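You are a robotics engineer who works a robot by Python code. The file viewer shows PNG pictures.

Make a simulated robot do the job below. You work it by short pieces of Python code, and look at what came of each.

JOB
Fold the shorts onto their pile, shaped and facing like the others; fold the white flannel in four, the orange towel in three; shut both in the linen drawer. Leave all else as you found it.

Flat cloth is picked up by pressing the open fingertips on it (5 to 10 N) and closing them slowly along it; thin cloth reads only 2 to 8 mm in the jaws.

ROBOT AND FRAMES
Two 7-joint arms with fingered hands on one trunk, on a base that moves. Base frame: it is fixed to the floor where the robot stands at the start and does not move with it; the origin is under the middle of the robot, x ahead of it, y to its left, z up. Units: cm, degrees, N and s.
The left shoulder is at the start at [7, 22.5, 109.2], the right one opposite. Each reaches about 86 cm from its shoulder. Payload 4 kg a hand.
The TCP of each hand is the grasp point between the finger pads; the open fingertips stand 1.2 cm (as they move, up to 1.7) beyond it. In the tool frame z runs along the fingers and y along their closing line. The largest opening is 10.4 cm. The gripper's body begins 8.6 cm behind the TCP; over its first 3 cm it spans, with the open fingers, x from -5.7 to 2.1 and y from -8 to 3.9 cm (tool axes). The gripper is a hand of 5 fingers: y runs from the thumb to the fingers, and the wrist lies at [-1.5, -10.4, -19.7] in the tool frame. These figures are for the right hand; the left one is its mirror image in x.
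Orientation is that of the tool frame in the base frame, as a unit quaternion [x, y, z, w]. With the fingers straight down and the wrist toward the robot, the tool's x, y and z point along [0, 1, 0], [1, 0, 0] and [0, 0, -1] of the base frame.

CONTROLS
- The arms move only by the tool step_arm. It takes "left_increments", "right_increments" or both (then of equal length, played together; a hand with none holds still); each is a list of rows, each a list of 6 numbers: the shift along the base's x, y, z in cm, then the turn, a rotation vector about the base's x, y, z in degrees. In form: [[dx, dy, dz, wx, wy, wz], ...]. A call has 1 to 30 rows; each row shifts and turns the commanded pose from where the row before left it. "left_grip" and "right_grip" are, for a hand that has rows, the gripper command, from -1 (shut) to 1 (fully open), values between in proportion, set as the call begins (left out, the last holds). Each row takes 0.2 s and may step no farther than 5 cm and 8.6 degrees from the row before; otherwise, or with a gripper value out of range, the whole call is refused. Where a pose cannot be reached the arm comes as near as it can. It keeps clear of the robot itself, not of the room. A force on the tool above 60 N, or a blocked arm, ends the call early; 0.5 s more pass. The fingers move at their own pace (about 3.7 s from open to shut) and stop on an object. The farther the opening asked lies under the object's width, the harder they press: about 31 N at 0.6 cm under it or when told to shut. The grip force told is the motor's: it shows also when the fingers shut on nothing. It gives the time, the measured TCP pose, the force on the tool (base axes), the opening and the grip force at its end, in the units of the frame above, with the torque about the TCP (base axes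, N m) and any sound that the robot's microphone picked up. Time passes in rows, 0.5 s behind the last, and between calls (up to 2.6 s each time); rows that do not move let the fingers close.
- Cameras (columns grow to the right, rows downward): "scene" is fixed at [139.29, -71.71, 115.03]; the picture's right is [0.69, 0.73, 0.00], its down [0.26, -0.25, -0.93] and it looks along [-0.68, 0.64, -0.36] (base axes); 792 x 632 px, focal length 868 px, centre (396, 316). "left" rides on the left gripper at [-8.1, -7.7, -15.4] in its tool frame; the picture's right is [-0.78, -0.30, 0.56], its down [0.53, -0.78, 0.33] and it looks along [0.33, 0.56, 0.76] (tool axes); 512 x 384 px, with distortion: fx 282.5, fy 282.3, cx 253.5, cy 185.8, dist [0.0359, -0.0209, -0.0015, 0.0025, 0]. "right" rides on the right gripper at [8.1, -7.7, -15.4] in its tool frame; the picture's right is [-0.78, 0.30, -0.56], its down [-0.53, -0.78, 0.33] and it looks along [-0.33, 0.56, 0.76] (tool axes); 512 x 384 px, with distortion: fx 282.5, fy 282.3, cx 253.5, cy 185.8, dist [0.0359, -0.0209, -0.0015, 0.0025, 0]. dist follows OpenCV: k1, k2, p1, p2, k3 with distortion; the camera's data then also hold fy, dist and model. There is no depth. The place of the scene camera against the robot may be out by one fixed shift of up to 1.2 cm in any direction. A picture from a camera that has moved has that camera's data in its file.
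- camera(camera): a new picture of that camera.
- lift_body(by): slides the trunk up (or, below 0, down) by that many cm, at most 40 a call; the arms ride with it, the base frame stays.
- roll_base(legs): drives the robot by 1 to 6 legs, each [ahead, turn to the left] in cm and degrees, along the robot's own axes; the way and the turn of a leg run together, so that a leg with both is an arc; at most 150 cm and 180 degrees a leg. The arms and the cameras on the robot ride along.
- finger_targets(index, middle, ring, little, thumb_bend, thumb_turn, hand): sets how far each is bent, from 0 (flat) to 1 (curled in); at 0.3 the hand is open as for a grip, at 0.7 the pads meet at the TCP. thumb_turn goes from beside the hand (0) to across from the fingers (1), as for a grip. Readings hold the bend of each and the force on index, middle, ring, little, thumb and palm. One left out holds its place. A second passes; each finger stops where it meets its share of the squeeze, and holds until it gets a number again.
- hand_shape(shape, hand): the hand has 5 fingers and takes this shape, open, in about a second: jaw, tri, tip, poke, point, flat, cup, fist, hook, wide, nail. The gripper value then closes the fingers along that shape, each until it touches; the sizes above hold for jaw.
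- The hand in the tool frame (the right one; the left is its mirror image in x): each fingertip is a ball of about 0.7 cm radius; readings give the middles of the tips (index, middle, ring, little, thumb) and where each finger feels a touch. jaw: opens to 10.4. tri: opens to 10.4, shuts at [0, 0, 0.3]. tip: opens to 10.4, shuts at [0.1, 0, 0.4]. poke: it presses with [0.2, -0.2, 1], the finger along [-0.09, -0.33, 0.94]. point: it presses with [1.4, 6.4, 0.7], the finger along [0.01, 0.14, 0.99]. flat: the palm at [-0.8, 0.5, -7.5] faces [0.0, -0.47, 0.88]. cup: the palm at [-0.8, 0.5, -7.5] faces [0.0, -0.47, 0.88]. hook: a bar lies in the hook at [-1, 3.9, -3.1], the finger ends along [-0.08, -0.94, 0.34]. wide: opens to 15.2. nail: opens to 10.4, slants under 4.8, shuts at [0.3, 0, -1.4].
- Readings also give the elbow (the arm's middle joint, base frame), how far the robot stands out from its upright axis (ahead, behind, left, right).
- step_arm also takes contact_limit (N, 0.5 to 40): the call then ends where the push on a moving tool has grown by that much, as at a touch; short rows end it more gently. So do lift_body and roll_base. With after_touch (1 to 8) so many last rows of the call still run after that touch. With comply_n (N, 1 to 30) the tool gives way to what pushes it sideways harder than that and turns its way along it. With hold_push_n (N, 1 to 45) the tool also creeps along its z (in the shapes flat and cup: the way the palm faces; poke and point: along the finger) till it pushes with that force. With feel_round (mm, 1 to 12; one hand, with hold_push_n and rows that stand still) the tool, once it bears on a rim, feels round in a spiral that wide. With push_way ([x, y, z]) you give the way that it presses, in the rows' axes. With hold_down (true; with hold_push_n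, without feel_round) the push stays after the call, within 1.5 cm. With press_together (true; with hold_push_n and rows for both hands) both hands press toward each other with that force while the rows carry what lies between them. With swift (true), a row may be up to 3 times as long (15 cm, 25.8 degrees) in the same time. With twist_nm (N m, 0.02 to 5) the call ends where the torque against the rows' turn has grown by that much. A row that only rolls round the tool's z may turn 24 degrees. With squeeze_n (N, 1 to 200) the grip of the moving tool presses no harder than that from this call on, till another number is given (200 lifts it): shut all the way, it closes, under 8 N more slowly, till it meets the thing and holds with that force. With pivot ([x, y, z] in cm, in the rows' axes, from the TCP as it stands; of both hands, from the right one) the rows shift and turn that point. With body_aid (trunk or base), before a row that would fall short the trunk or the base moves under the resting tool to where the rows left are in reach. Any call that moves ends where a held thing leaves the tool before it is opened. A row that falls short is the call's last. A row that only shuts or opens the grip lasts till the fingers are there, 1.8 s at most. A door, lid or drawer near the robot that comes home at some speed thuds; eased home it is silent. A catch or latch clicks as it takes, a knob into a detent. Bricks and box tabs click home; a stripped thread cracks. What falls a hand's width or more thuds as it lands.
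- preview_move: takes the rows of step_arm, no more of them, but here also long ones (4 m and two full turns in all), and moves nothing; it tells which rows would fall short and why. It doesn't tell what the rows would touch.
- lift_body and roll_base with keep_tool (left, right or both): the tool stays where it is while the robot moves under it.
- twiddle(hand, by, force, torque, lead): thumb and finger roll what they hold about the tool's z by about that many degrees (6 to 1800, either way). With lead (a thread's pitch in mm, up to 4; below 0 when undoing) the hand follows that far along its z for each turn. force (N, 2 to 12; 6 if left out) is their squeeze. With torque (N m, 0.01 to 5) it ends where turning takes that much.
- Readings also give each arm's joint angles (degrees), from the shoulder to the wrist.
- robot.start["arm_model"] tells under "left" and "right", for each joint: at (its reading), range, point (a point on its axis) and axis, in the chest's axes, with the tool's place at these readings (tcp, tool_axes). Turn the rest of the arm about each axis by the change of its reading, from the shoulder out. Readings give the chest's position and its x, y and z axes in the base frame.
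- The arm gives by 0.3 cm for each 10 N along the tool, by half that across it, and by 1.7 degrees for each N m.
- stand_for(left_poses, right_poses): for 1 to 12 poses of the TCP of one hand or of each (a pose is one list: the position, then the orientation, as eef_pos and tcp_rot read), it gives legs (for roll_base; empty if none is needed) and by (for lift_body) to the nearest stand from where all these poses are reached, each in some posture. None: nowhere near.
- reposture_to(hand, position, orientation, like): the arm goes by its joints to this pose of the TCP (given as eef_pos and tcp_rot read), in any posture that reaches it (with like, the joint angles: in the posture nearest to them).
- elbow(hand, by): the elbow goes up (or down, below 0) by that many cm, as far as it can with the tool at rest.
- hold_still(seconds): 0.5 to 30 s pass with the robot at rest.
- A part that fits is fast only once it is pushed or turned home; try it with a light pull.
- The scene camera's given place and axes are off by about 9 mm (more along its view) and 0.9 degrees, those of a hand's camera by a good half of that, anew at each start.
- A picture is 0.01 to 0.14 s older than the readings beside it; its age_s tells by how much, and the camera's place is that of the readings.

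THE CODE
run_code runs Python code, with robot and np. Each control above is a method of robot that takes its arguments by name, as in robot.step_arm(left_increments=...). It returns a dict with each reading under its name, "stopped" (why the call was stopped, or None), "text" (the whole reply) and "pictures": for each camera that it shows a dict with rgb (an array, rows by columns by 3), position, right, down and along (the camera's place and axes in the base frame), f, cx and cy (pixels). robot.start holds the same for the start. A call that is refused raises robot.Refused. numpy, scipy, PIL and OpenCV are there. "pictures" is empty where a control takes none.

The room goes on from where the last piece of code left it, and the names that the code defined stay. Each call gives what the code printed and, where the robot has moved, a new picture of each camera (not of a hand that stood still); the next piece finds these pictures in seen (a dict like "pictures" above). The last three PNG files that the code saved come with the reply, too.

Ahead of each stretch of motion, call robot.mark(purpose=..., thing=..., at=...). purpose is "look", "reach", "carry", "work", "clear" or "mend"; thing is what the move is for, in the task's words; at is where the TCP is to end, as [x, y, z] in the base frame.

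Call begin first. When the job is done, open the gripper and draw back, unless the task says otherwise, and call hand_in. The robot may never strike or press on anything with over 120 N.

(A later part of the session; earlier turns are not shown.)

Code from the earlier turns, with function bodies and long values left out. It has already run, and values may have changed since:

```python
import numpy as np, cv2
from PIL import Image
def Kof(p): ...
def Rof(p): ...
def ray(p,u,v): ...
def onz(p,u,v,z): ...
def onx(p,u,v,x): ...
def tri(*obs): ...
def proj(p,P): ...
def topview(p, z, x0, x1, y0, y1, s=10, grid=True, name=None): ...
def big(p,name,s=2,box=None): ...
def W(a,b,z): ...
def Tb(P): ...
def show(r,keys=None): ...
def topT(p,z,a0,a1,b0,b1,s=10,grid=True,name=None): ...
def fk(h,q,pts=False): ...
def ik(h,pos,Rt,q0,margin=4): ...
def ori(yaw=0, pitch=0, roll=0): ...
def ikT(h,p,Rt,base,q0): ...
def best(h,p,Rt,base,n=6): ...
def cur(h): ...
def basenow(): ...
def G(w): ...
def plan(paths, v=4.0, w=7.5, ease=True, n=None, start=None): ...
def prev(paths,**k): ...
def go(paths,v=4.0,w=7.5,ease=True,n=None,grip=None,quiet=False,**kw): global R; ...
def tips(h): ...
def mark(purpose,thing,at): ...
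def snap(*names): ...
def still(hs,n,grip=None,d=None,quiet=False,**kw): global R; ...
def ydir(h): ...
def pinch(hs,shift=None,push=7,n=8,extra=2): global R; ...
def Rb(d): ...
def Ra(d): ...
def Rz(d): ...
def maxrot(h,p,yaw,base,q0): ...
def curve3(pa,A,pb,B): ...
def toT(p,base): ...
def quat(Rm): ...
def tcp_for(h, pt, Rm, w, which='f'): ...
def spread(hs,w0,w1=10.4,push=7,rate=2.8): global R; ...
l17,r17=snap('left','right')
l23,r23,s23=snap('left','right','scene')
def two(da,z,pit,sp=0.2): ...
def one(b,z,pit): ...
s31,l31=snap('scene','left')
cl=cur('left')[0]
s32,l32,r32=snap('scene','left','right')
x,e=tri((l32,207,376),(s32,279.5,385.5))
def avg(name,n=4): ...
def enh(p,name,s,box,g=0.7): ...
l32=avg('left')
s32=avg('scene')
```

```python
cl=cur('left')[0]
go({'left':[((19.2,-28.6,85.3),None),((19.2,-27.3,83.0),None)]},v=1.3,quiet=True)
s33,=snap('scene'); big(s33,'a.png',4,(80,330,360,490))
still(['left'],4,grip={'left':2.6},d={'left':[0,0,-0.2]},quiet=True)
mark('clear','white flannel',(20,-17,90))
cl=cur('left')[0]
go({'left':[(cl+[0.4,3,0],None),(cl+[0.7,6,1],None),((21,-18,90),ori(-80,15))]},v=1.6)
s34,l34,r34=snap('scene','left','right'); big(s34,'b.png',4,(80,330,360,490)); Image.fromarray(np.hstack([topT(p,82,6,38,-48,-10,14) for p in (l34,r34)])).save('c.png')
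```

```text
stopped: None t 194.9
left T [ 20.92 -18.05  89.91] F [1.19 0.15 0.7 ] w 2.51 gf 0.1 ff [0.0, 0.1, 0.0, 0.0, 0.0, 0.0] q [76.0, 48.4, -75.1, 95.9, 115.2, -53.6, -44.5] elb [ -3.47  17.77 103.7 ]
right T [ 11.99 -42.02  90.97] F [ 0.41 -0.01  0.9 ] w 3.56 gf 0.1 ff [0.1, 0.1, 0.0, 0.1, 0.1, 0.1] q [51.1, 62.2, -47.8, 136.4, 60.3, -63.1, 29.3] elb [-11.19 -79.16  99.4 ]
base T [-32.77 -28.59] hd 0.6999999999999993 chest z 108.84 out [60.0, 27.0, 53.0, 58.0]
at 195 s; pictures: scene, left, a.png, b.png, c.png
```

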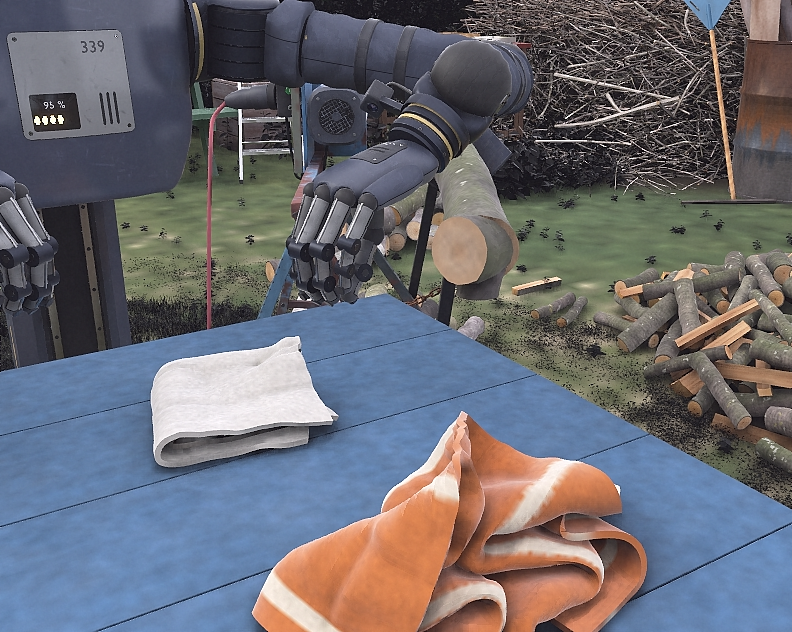

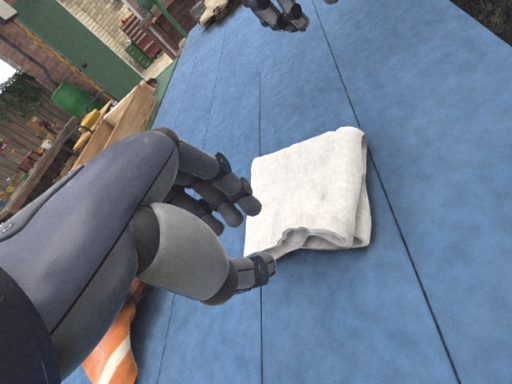

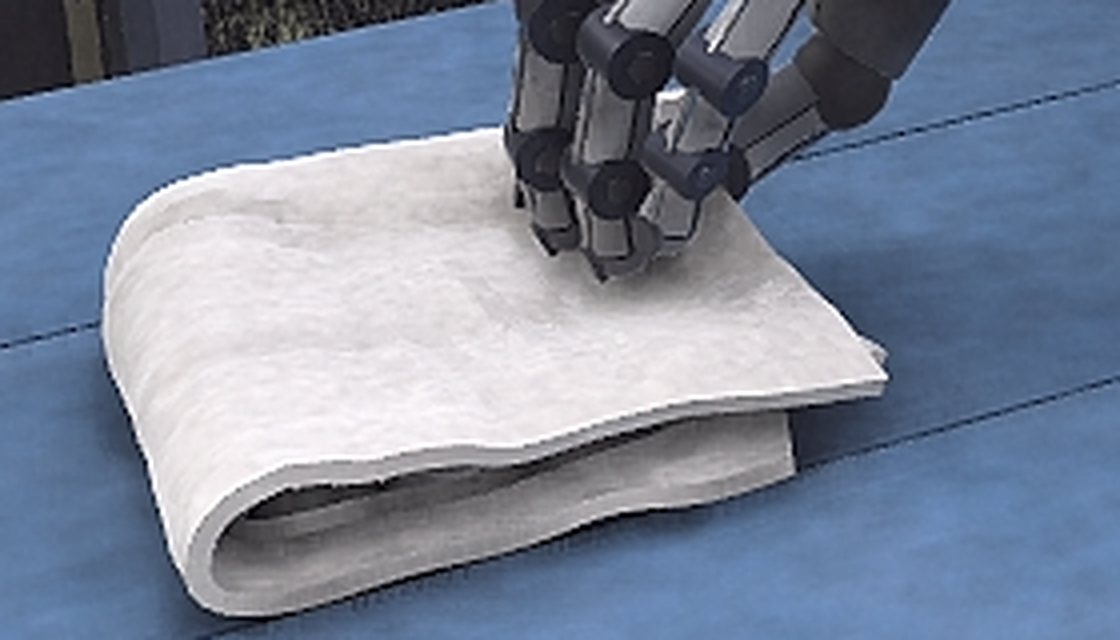

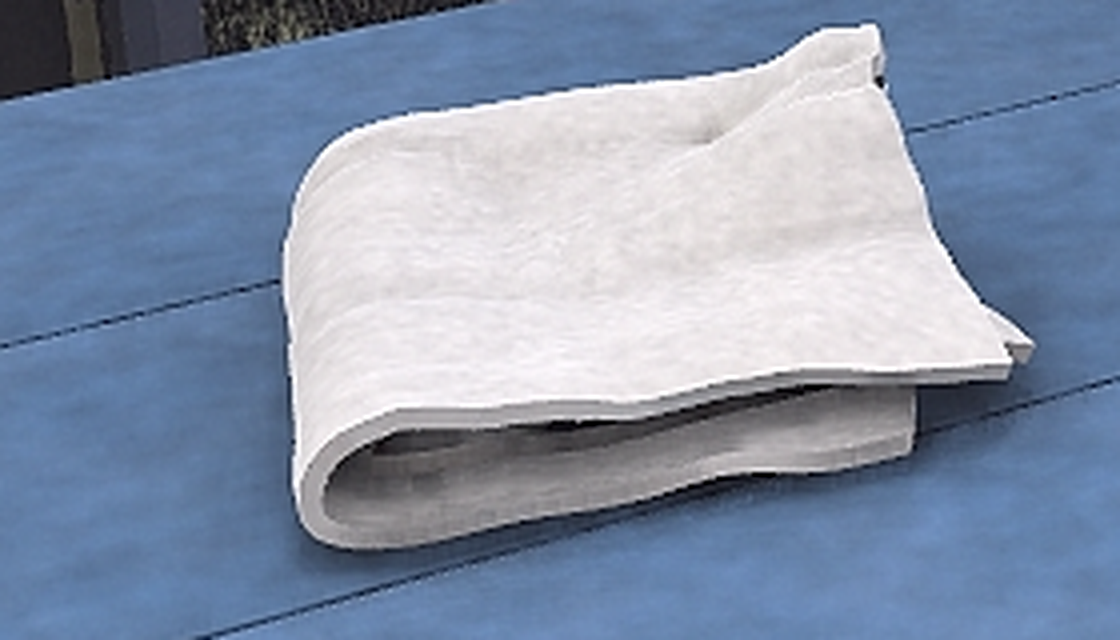

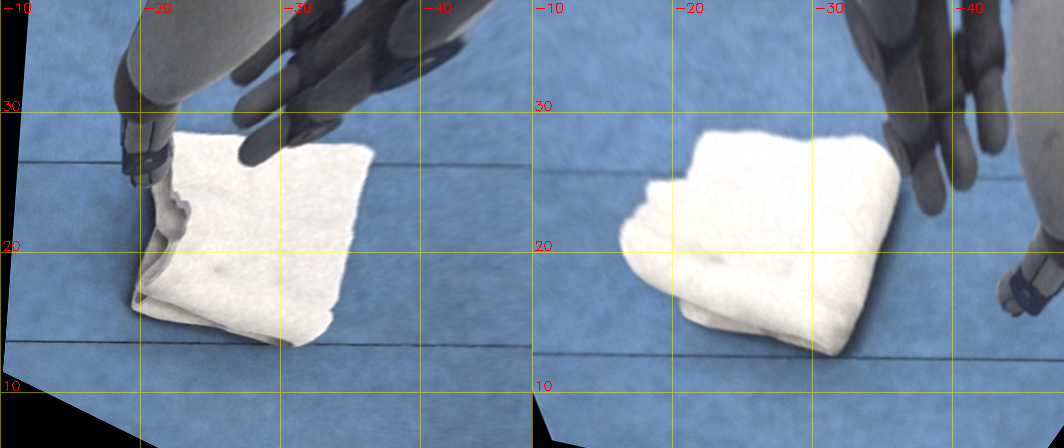

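```python
oJ=ori(-92,0)
mark('work','white flannel',(18.6,-26.6,82.6))
go({'left':[((18.6,-26.2,88.5),oJ)]},n=9,grip={'left':9.2},quiet=True)
go({'left':[((18.6,-26.4,82.6),oJ)]},v=1.6,quiet=True)
still(['left'],5,hold_push_n=6)
mark('clear','white flannel',(33,-12,101))
P={'left':[((18.6,-26.4,89),None),((27,-16,99),ori(-55,0)),((33,-10,102),ori(-35,-8))]}
r=prev(P,v=3.5)
go(P,v=3.5)
s35,l35,r35=avg('scene'),avg('left'),avg('right'); big(s35,'a.png',4,(100,320,380,490)); big(l35,'b.png',2.2)
```

```text
stopped: None t 200.3
left T [ 18.59 -26.46  82.58] F [-0.96  0.2   5.8 ] w 9.02 gf 0.1 ff [0.1, 0.0, 0.0, 0.0, 0.0, 0.0] q [78.9, 30.6, -85.8, 90.5, 103.2, -58.0, -39.9] elb [  2.77   9.58 103.3 ]
right T [ 11.95 -42.02  90.99] F [ 0.53 -0.09  0.6 ] w 3.56 gf 0.1 ff [0.1, 0.0, 0.0, 0.0, 0.1, 0.0] q [51.0, 62.2, -47.8, 136.4, 60.2, -63.0, 29.3] elb [-11.19 -79.16  99.4 ]
base T [-32.77 -28.59] hd 0.6999999999999993 chest z 108.88 out [59.0, 27.0, 44.0, 58.0]
12 rows: every row is in reach
left fingertips at the last pose, as now bent (base frame): [[101.1, -26.3, 100.7], [102.5, -25.3, 100.6], [103.7, -24.2, 101.0], [104.9, -23.2, 102.7], [94.4, -18.2, 102.3]]
stopped: None t 203.1
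left T [ 33.    -9.96 101.83] F [-0.34 -0.79 -0.5 ] w 9.39 gf 0.1 ff [0.1, 0.0, 0.0, 0.0, 0.0, 0.0] q [103.0, 33.1, -87.0, 67.0, 96.9, -75.0, -0.7] elb [  1.79  10.81 115.4 ]
right T [ 11.99 -42.04  90.97] F [ 0.57 -0.29  1.4 ] w 3.56 gf 0.1 ff [0.0, 0.0, 0.0, 0.0, 0.0, 0.0] q [51.1, 62.1, -47.8, 136.4, 60.3, -63.1, 29.3] elb [-11.19 -79.16  99.4 ]
base T [-32.77 -28.59] hd 0.6999999999999993 chest z 108.85 out [74.0, 27.0, 46.0, 58.0]
at 203 s; pictures: scene, left, a.png, b.png
```

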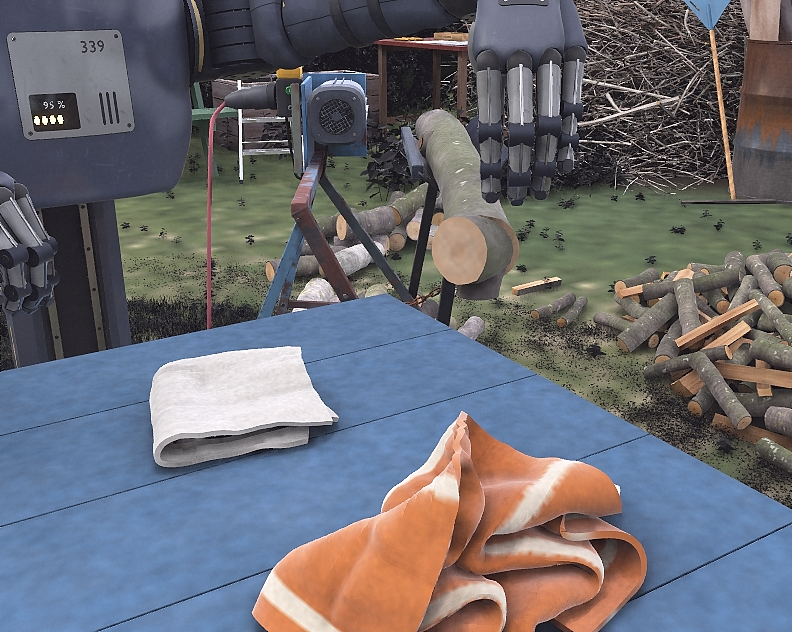

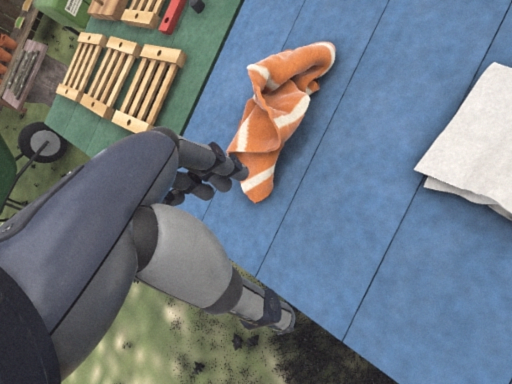

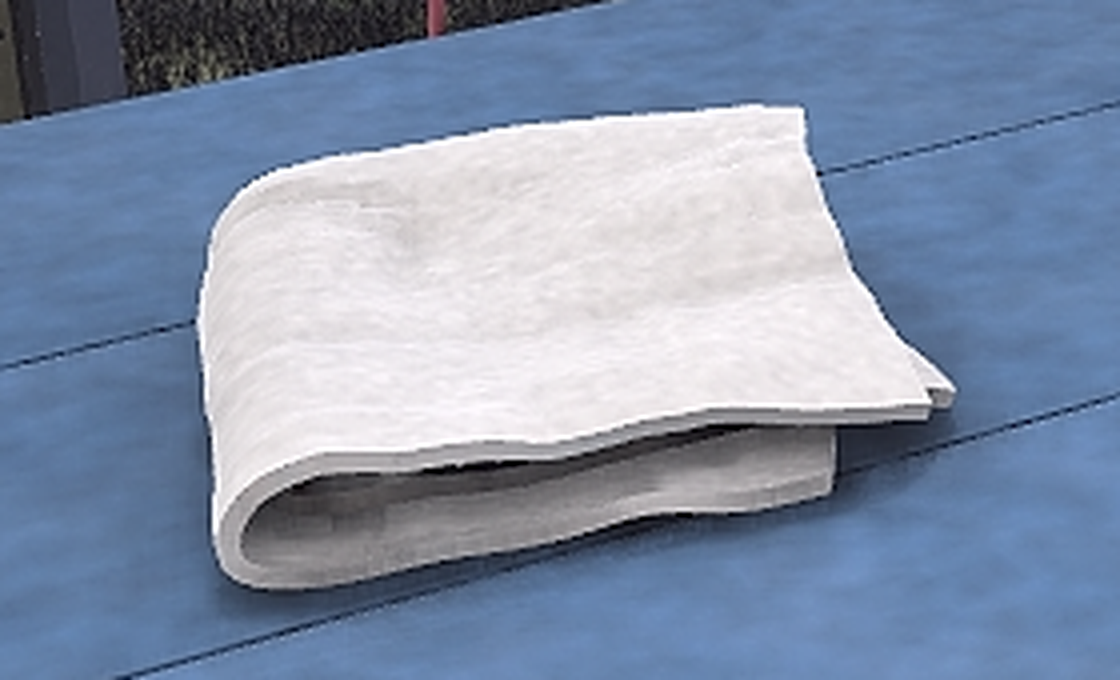

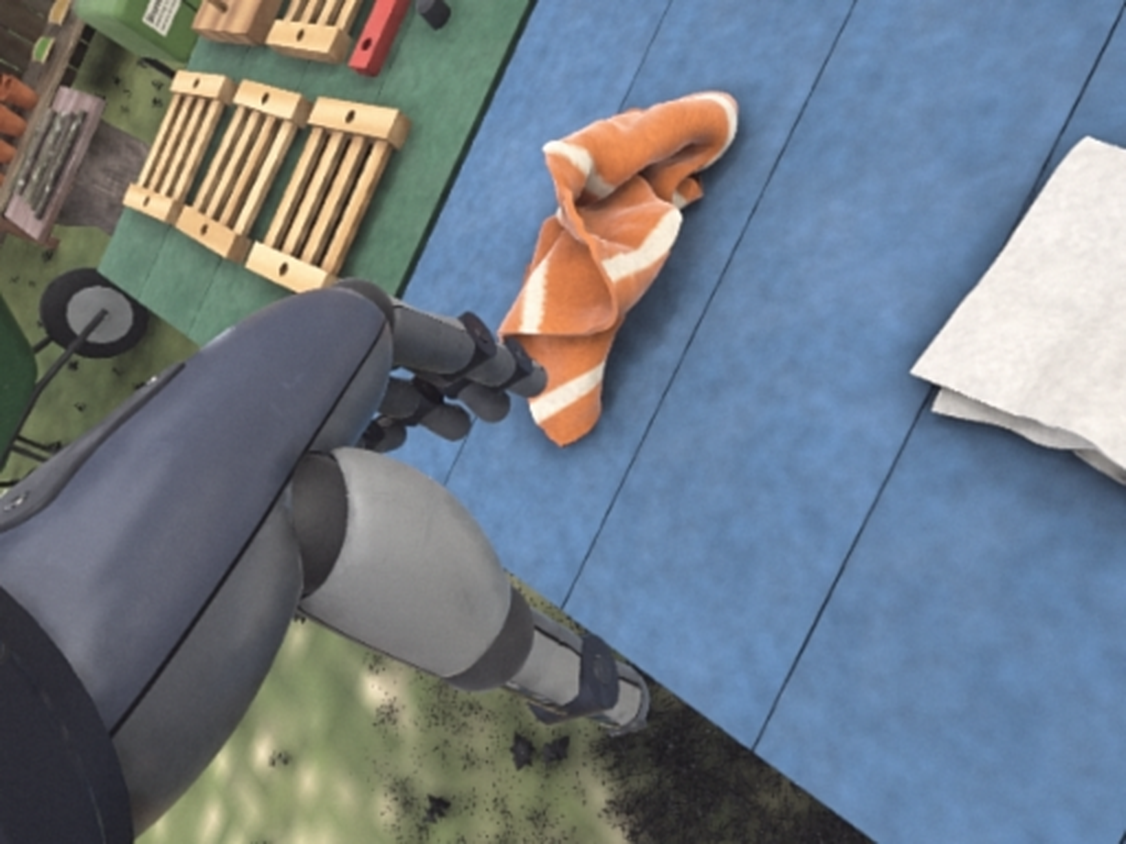

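```python
enh(s35,'a.png',3.5,(240,400,660,632),1.0); enh(l35,'b.png',6.5,(210,30,350,210),1.0)
a=Image.fromarray(r17['rgb']).crop((310,0,395,110)).resize((680,880),Image.LANCZOS); b=Image.fromarray(l23['rgb']).crop((210,0,355,130)).resize((981,880),Image.LANCZOS)
Image.fromarray(np.hstack([np.array(a),np.array(b)])).save('c.png')
```

```text
at 203 s; pictures: a.png, b.png, c.png
```

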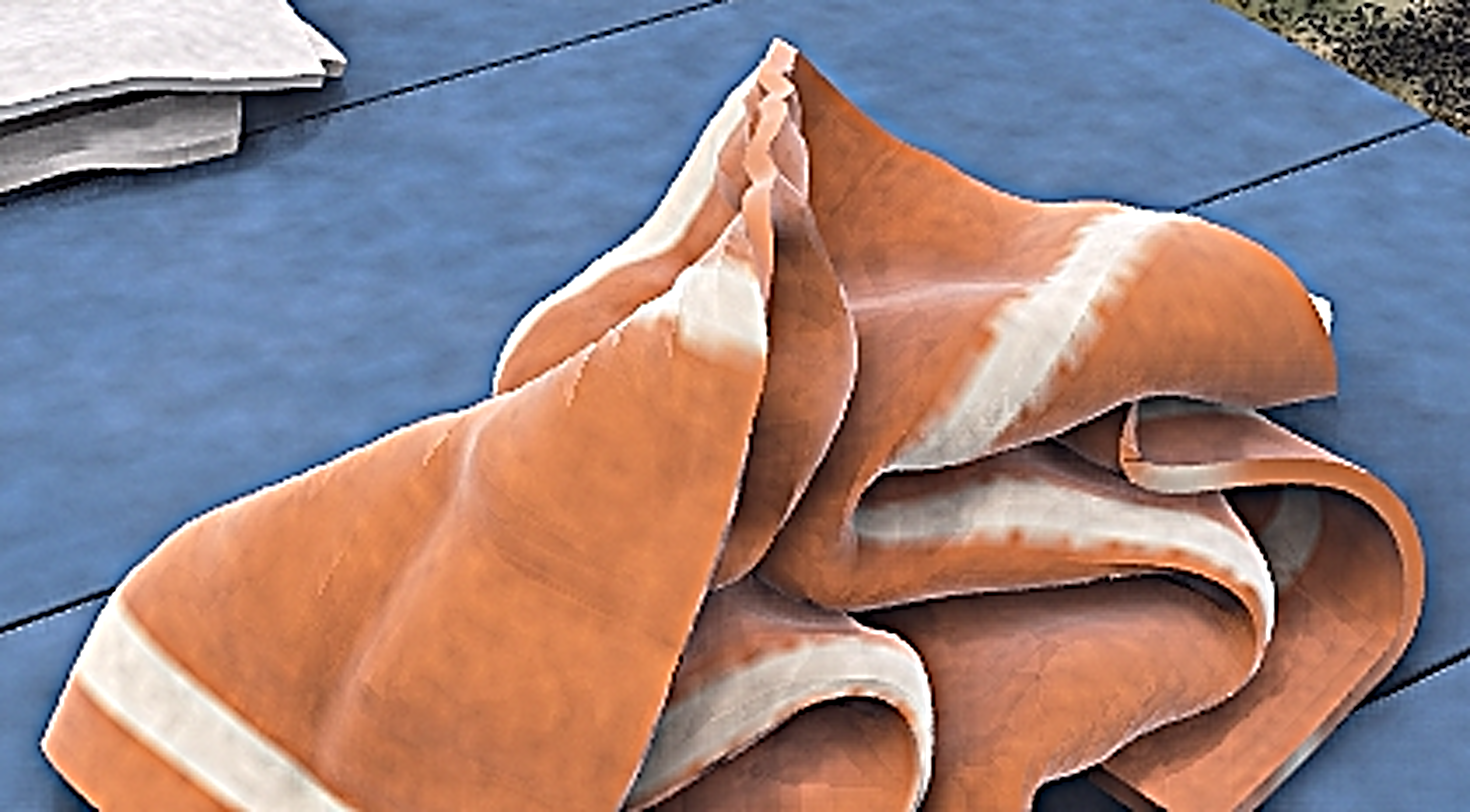

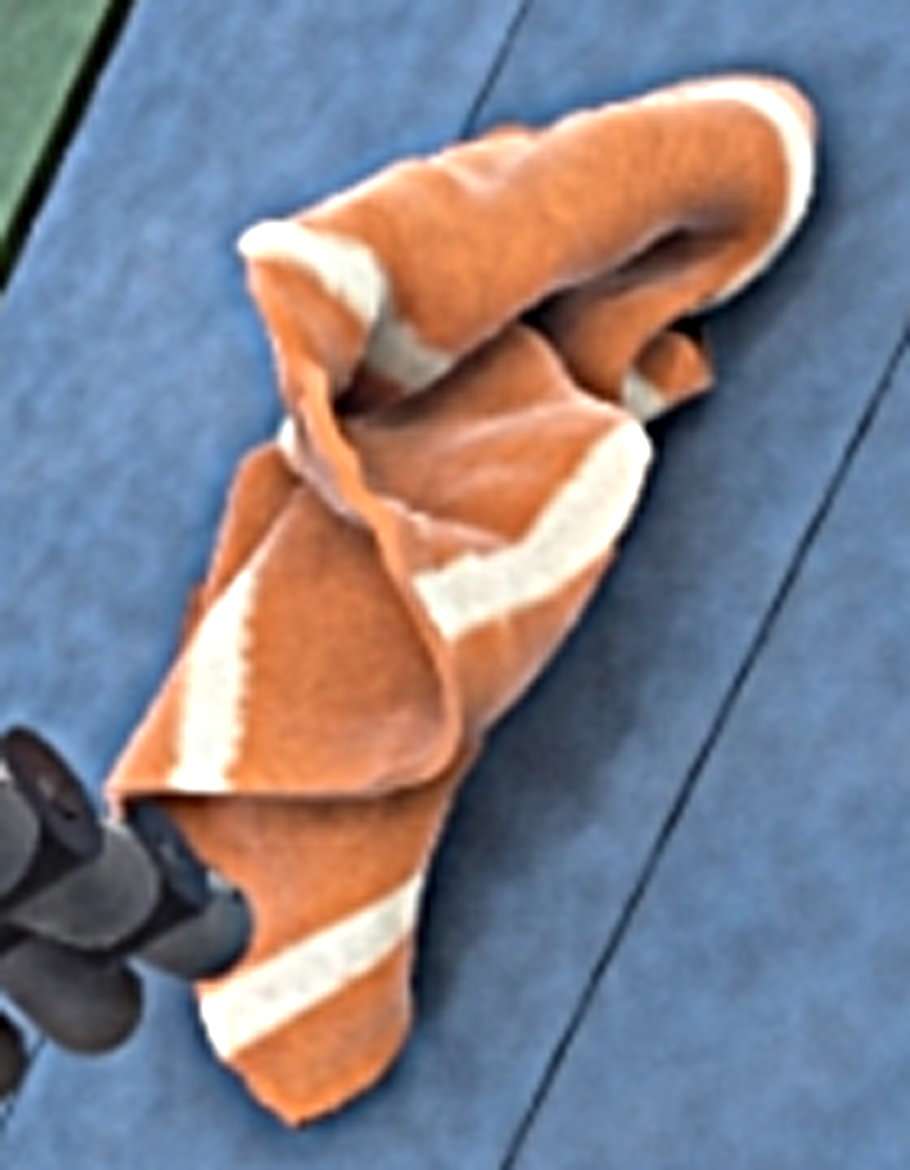

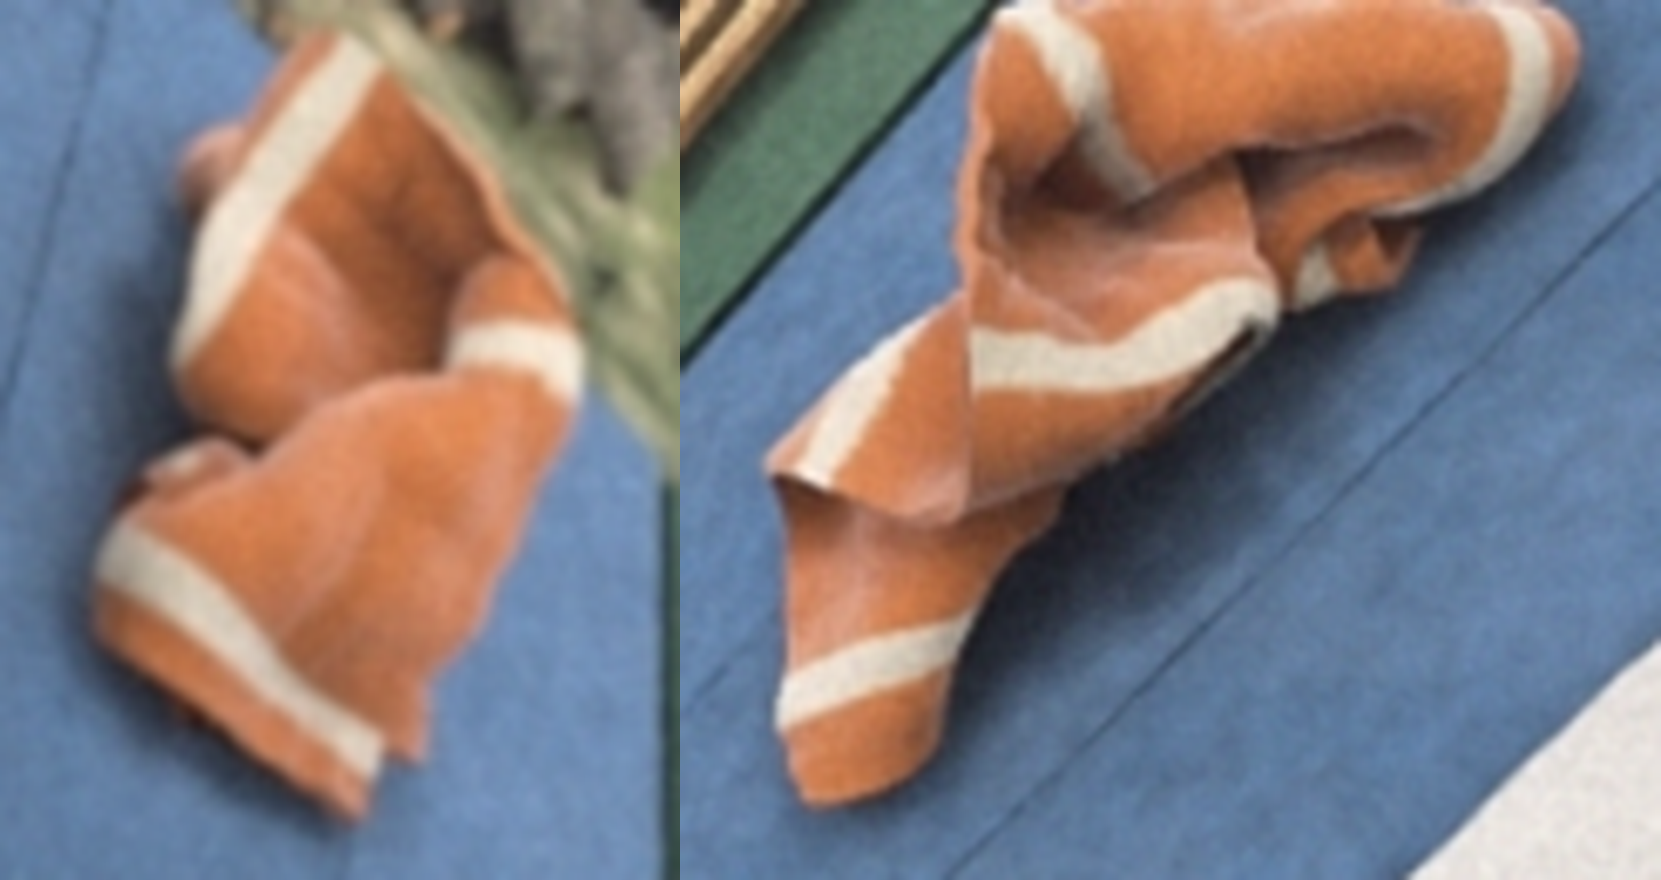

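```python
S=lambda u,v:(s35,240+u/3.5,400+v/3.5); L=lambda u,v:(l35,210+u/6.5,30+v/6.5); L2=lambda u,v:(l23,210+(u-680)/6.77,v/6.77); R2=lambda u,v:(r17,310+u/8,v/8)
for n,obs in [('st2',(S(765,310),L(255,245),R2(580,385))),('st3',(S(765,70),L(435,610),L2(970,360),R2(360,50))),('peak',(S(790,45),L(450,760),L2(955,520))),('st4',(S(1150,210),L(195,795),L2(818,482))),('kink',(S(1335,398),L(108,795),L2(768,465))),('st5',(L(215,1025),L2(780,710))),('st5b',(S(1320,305),L(215,1025))),('tipL',(L(295,1120),L2(810,800))),('st1 near',(S(95,640),L(800,130),R2(110,550))),('small',(L(712,378),L2(1415,235)))]:
    x,e=tri(*obs); print(n,Tb(x),e)
for z in (80.5,82,84): print(z,Tb(onz(*R2(360,815),z)),Tb(onz(*R2(425,760),z)),Tb(onz(*S(1335,398),z)),Tb(onz(*S(1190,812),z)))
enh(r35,'a.png',7,(245,45,365,165),1.0)
```

```text
st2 [ 52.32 -27.1   89.63] [0.64, 0.46, 0.64]
st3 [ 44.31 -20.99  88.86] [0.23, 0.15, 0.18, 0.31]
peak [ 42.3  -18.55  87.94] [0.53, 0.57, 0.44]
st4 [ 48.98 -16.14  86.84] [0.12, 0.18, 0.27]
kink [ 53.08 -15.44  85.22] [0.06, 0.2, 0.21]
st5 [ 48.99 -11.4   82.63] [0.16, 0.16]
st5b [ 48.74 -11.45  83.25] [0.17, 0.17]
tipL [ 46.53 -10.31  81.6 ] [0.04, 0.04]
st1 near [ 44.89 -34.92  82.48] [0.1, 0.18, 0.21]
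small [ 45.46 -30.46  80.98] [0.54, 0.54]
80.5 [ 56.18 -33.25  80.5 ] [ 58.62 -28.68  80.5 ] [ 48.33 -10.07  80.5 ] [ 55.57 -20.51  80.5 ]
82 [ 54.53 -36.    82.  ] [ 56.85 -31.66  82.  ] [ 49.87 -11.8   82.  ] [ 56.79 -21.78  82.  ]
84 [ 52.34 -39.66  84.  ] [ 54.49 -35.63  84.  ] [ 51.91 -14.1   84.  ] [ 58.42 -23.48  84.  ]
at 203 s; pictures: a.png
```

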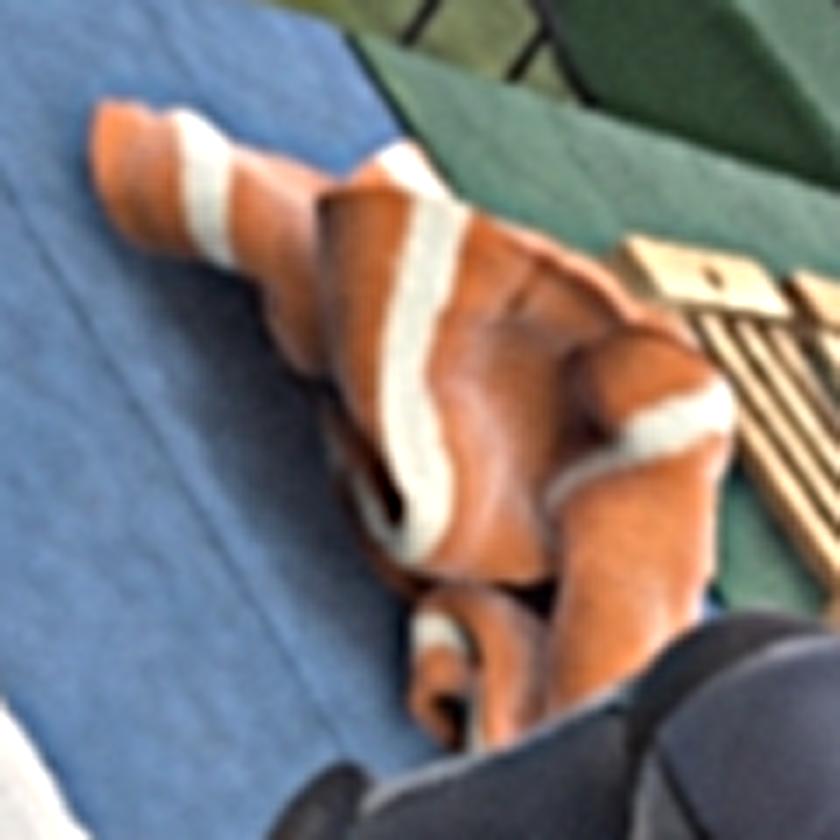

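```python
mark('reach','orange towel',(45,-8,94))
R=robot.roll_base(legs=[[10.5,-58],[10.5,57.3]]); show(R)
P={'left':[((46,-7,94),ori(-50,0))],'right':[((53,-41,93),ori(45,0))]}
r=prev(P,v=3.5)
l36,r36=avg('left'),avg('right'); big(l36,'a.png',2.2); big(r36,'b.png',2.2)
```

```text
stopped: None t 209.0
left T [ 50.9  -19.84 101.81] F [ 0.03 -0.61 -0.2 ] w 9.39 gf 0.0 ff [0.0, 0.0, 0.0, 0.0, 0.1, 0.0] q [102.9, 33.1, -86.8, 67.0, 96.7, -75.1, -0.8] elb [ 19.8    1.14 115.4 ]
right T [ 29.71 -51.81  90.96] F [-0.57 -0.22  1.4 ] w 3.56 gf 0.1 ff [0.1, 0.0, 0.0, 0.0, 0.0, 0.0] q [51.1, 62.0, -47.7, 136.5, 59.8, -63.5, 30.0] elb [  6.4  -88.81  99.3 ]
base T [-14.95 -38.28] hd 0.3000000000000007 chest z 108.85 out [74.0, 27.0, 46.0, 58.0]
9 rows: every row is in reach
left fingertips at the last pose, as now bent (base frame): [[113.3, -27.0, 93.7], [115.0, -26.2, 93.7], [116.3, -25.5, 94.1], [117.6, -24.7, 95.8], [108.8, -17.2, 93.8]]
right fingertips at the last pose, as now bent (base frame): [[112.8, -55.0, 92.6], [113.7, -56.4, 92.6], [114.7, -57.8, 93.0], [115.7, -58.9, 94.2], [109.0, -58.1, 92.7]]
at 209 s; pictures: scene, right, left, a.png, b.png
```

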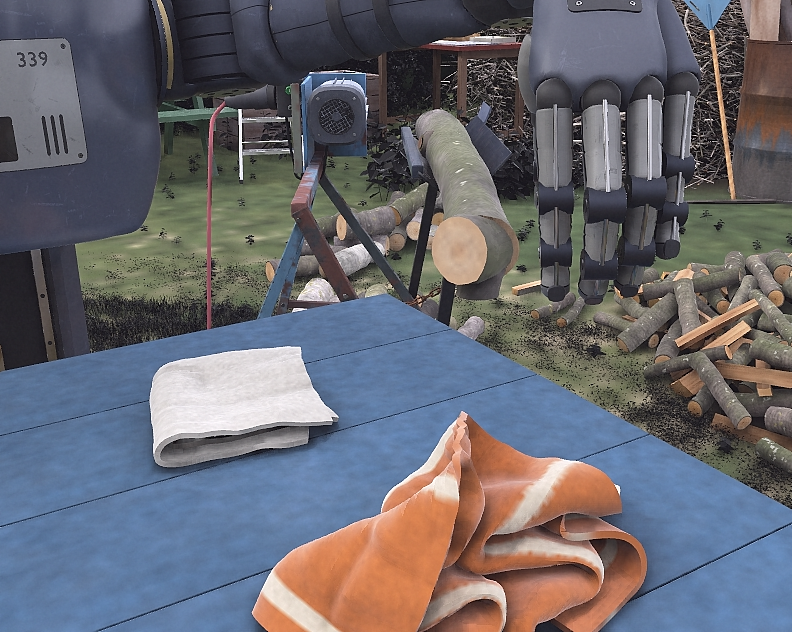

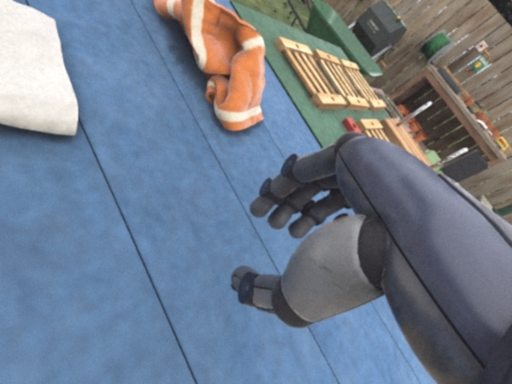

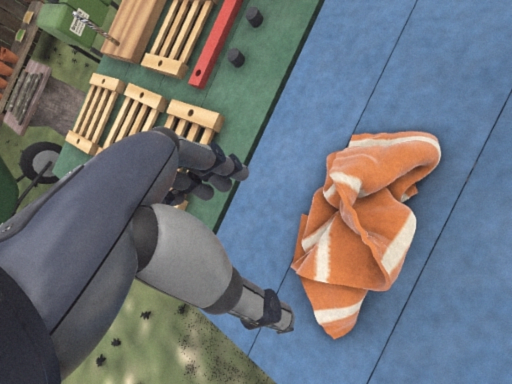

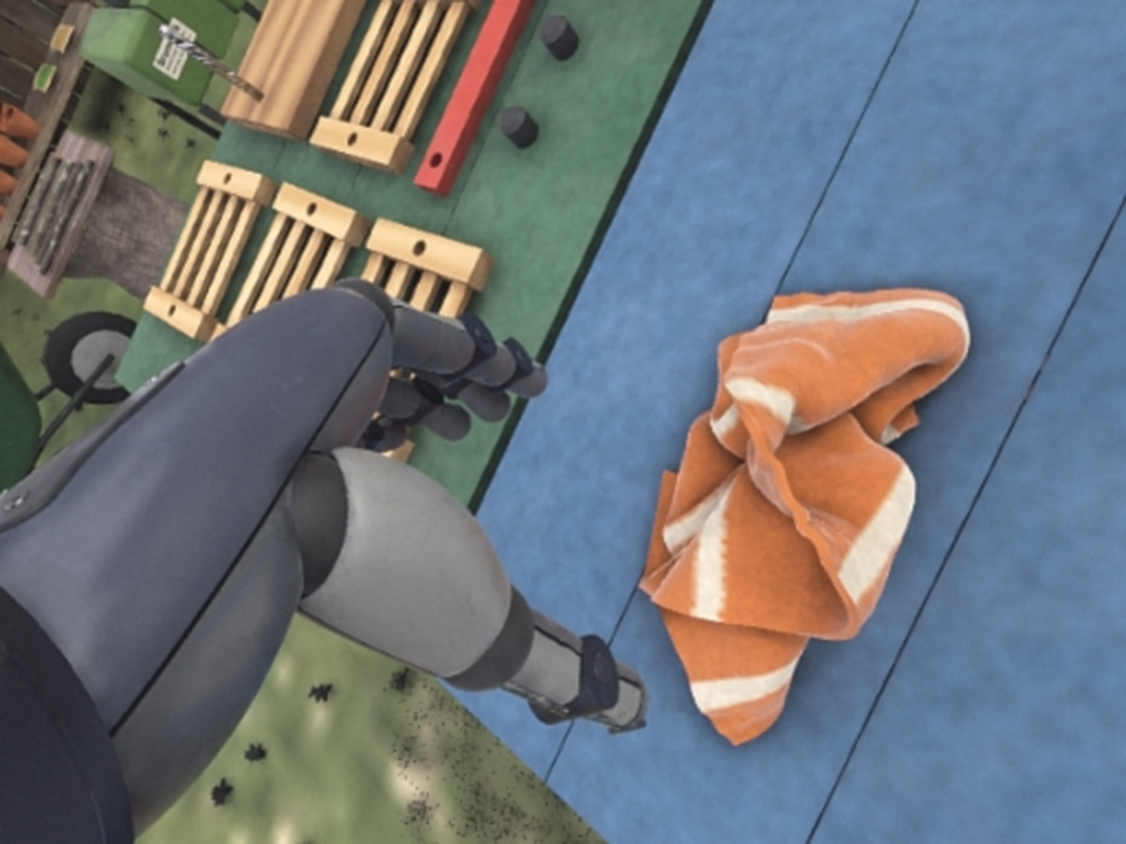

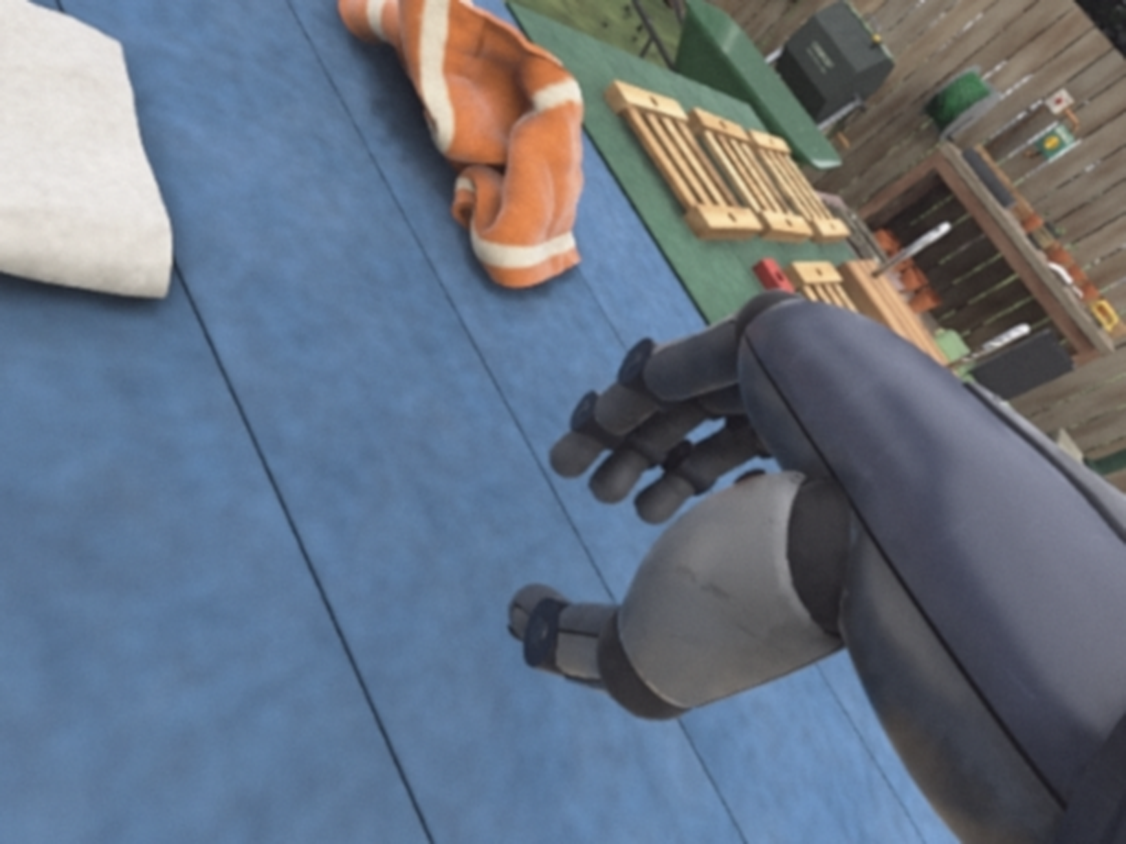

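```python
x,e=tri((l36,775/2.2,296/2.2),(r36,580/2.2,262/2.2),R2(360,815)); print('cornerR',Tb(x),e)
x,e=tri((l36,737/2.2,745/2.2),L(295,1120)); print('tipL',Tb(x),e)
x,e=tri((l36,720/2.2,342/2.2),R2(425,760)); print('second',Tb(x),e)
P={'left':[((48,-5,91),ori(-65,8))],'right':[((52,-42,89),ori(45,12))]}
r=prev(P,v=3.5)
if 'every row is in reach' in r['text']: go(P,v=3.5,grip={'left':4.5,'right':4.5})
l37,r37=avg('left'),avg('right'); enh(l37,'a.png',4,(180,40,450,330),1); enh(r37,'b.png',4,(60,0,330,280),1); enh(l36,'c.png',5,(280,120,455,350),1)
```

```text
cornerR [ 55.45 -34.47  80.98] [0.05, 0.17, 0.16]
tipL [ 46.71 -10.3   81.36] [0.04, 0.04]
second [ 57.33 -30.64  81.46] [0.12, 0.12]
9 rows: every row is in reach
left fingertips at the last pose, as now bent (base frame): [[114.3, -25.7, 91.4], [116.1, -25.4, 91.4], [117.6, -25.0, 91.8], [119.0, -24.3, 93.5], [112.5, -15.3, 90.0]]
right fingertips at the last pose, as now bent (base frame): [[111.6, -55.7, 89.1], [112.5, -57.1, 89.1], [113.5, -58.5, 89.5], [114.2, -59.8, 90.8], [107.9, -58.8, 88.2]]
stopped: None t 211.8
left T [48.06 -4.9  91.03] F [-0.25 -0.77  0.5 ] w 4.49 gf 0.0 ff [0.0, 0.0, 0.0, 0.0, 0.0, 0.1] q [81.3, 52.9, -73.4, 62.5, 119.3, -72.1, -61.2] elb [ 13.04   9.83 106.2 ]
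right T [ 52.   -42.03  88.99] F [-0.08 -0.12  0.1 ] w 4.44 gf 0.0 ff [0.0, 0.0, 0.0, 0.0, 0.1, 0.0] q [65.7, 25.6, -55.6, 81.2, 63.5, -58.9, 0.1] elb [ 20.63 -73.01  97.4 ]
base T [-14.95 -38.28] hd 0.3000000000000007 chest z 108.87 out [73.0, 27.0, 55.0, 43.0]
at 212 s; pictures: scene, right, left, a.png, b.png, c.png
```

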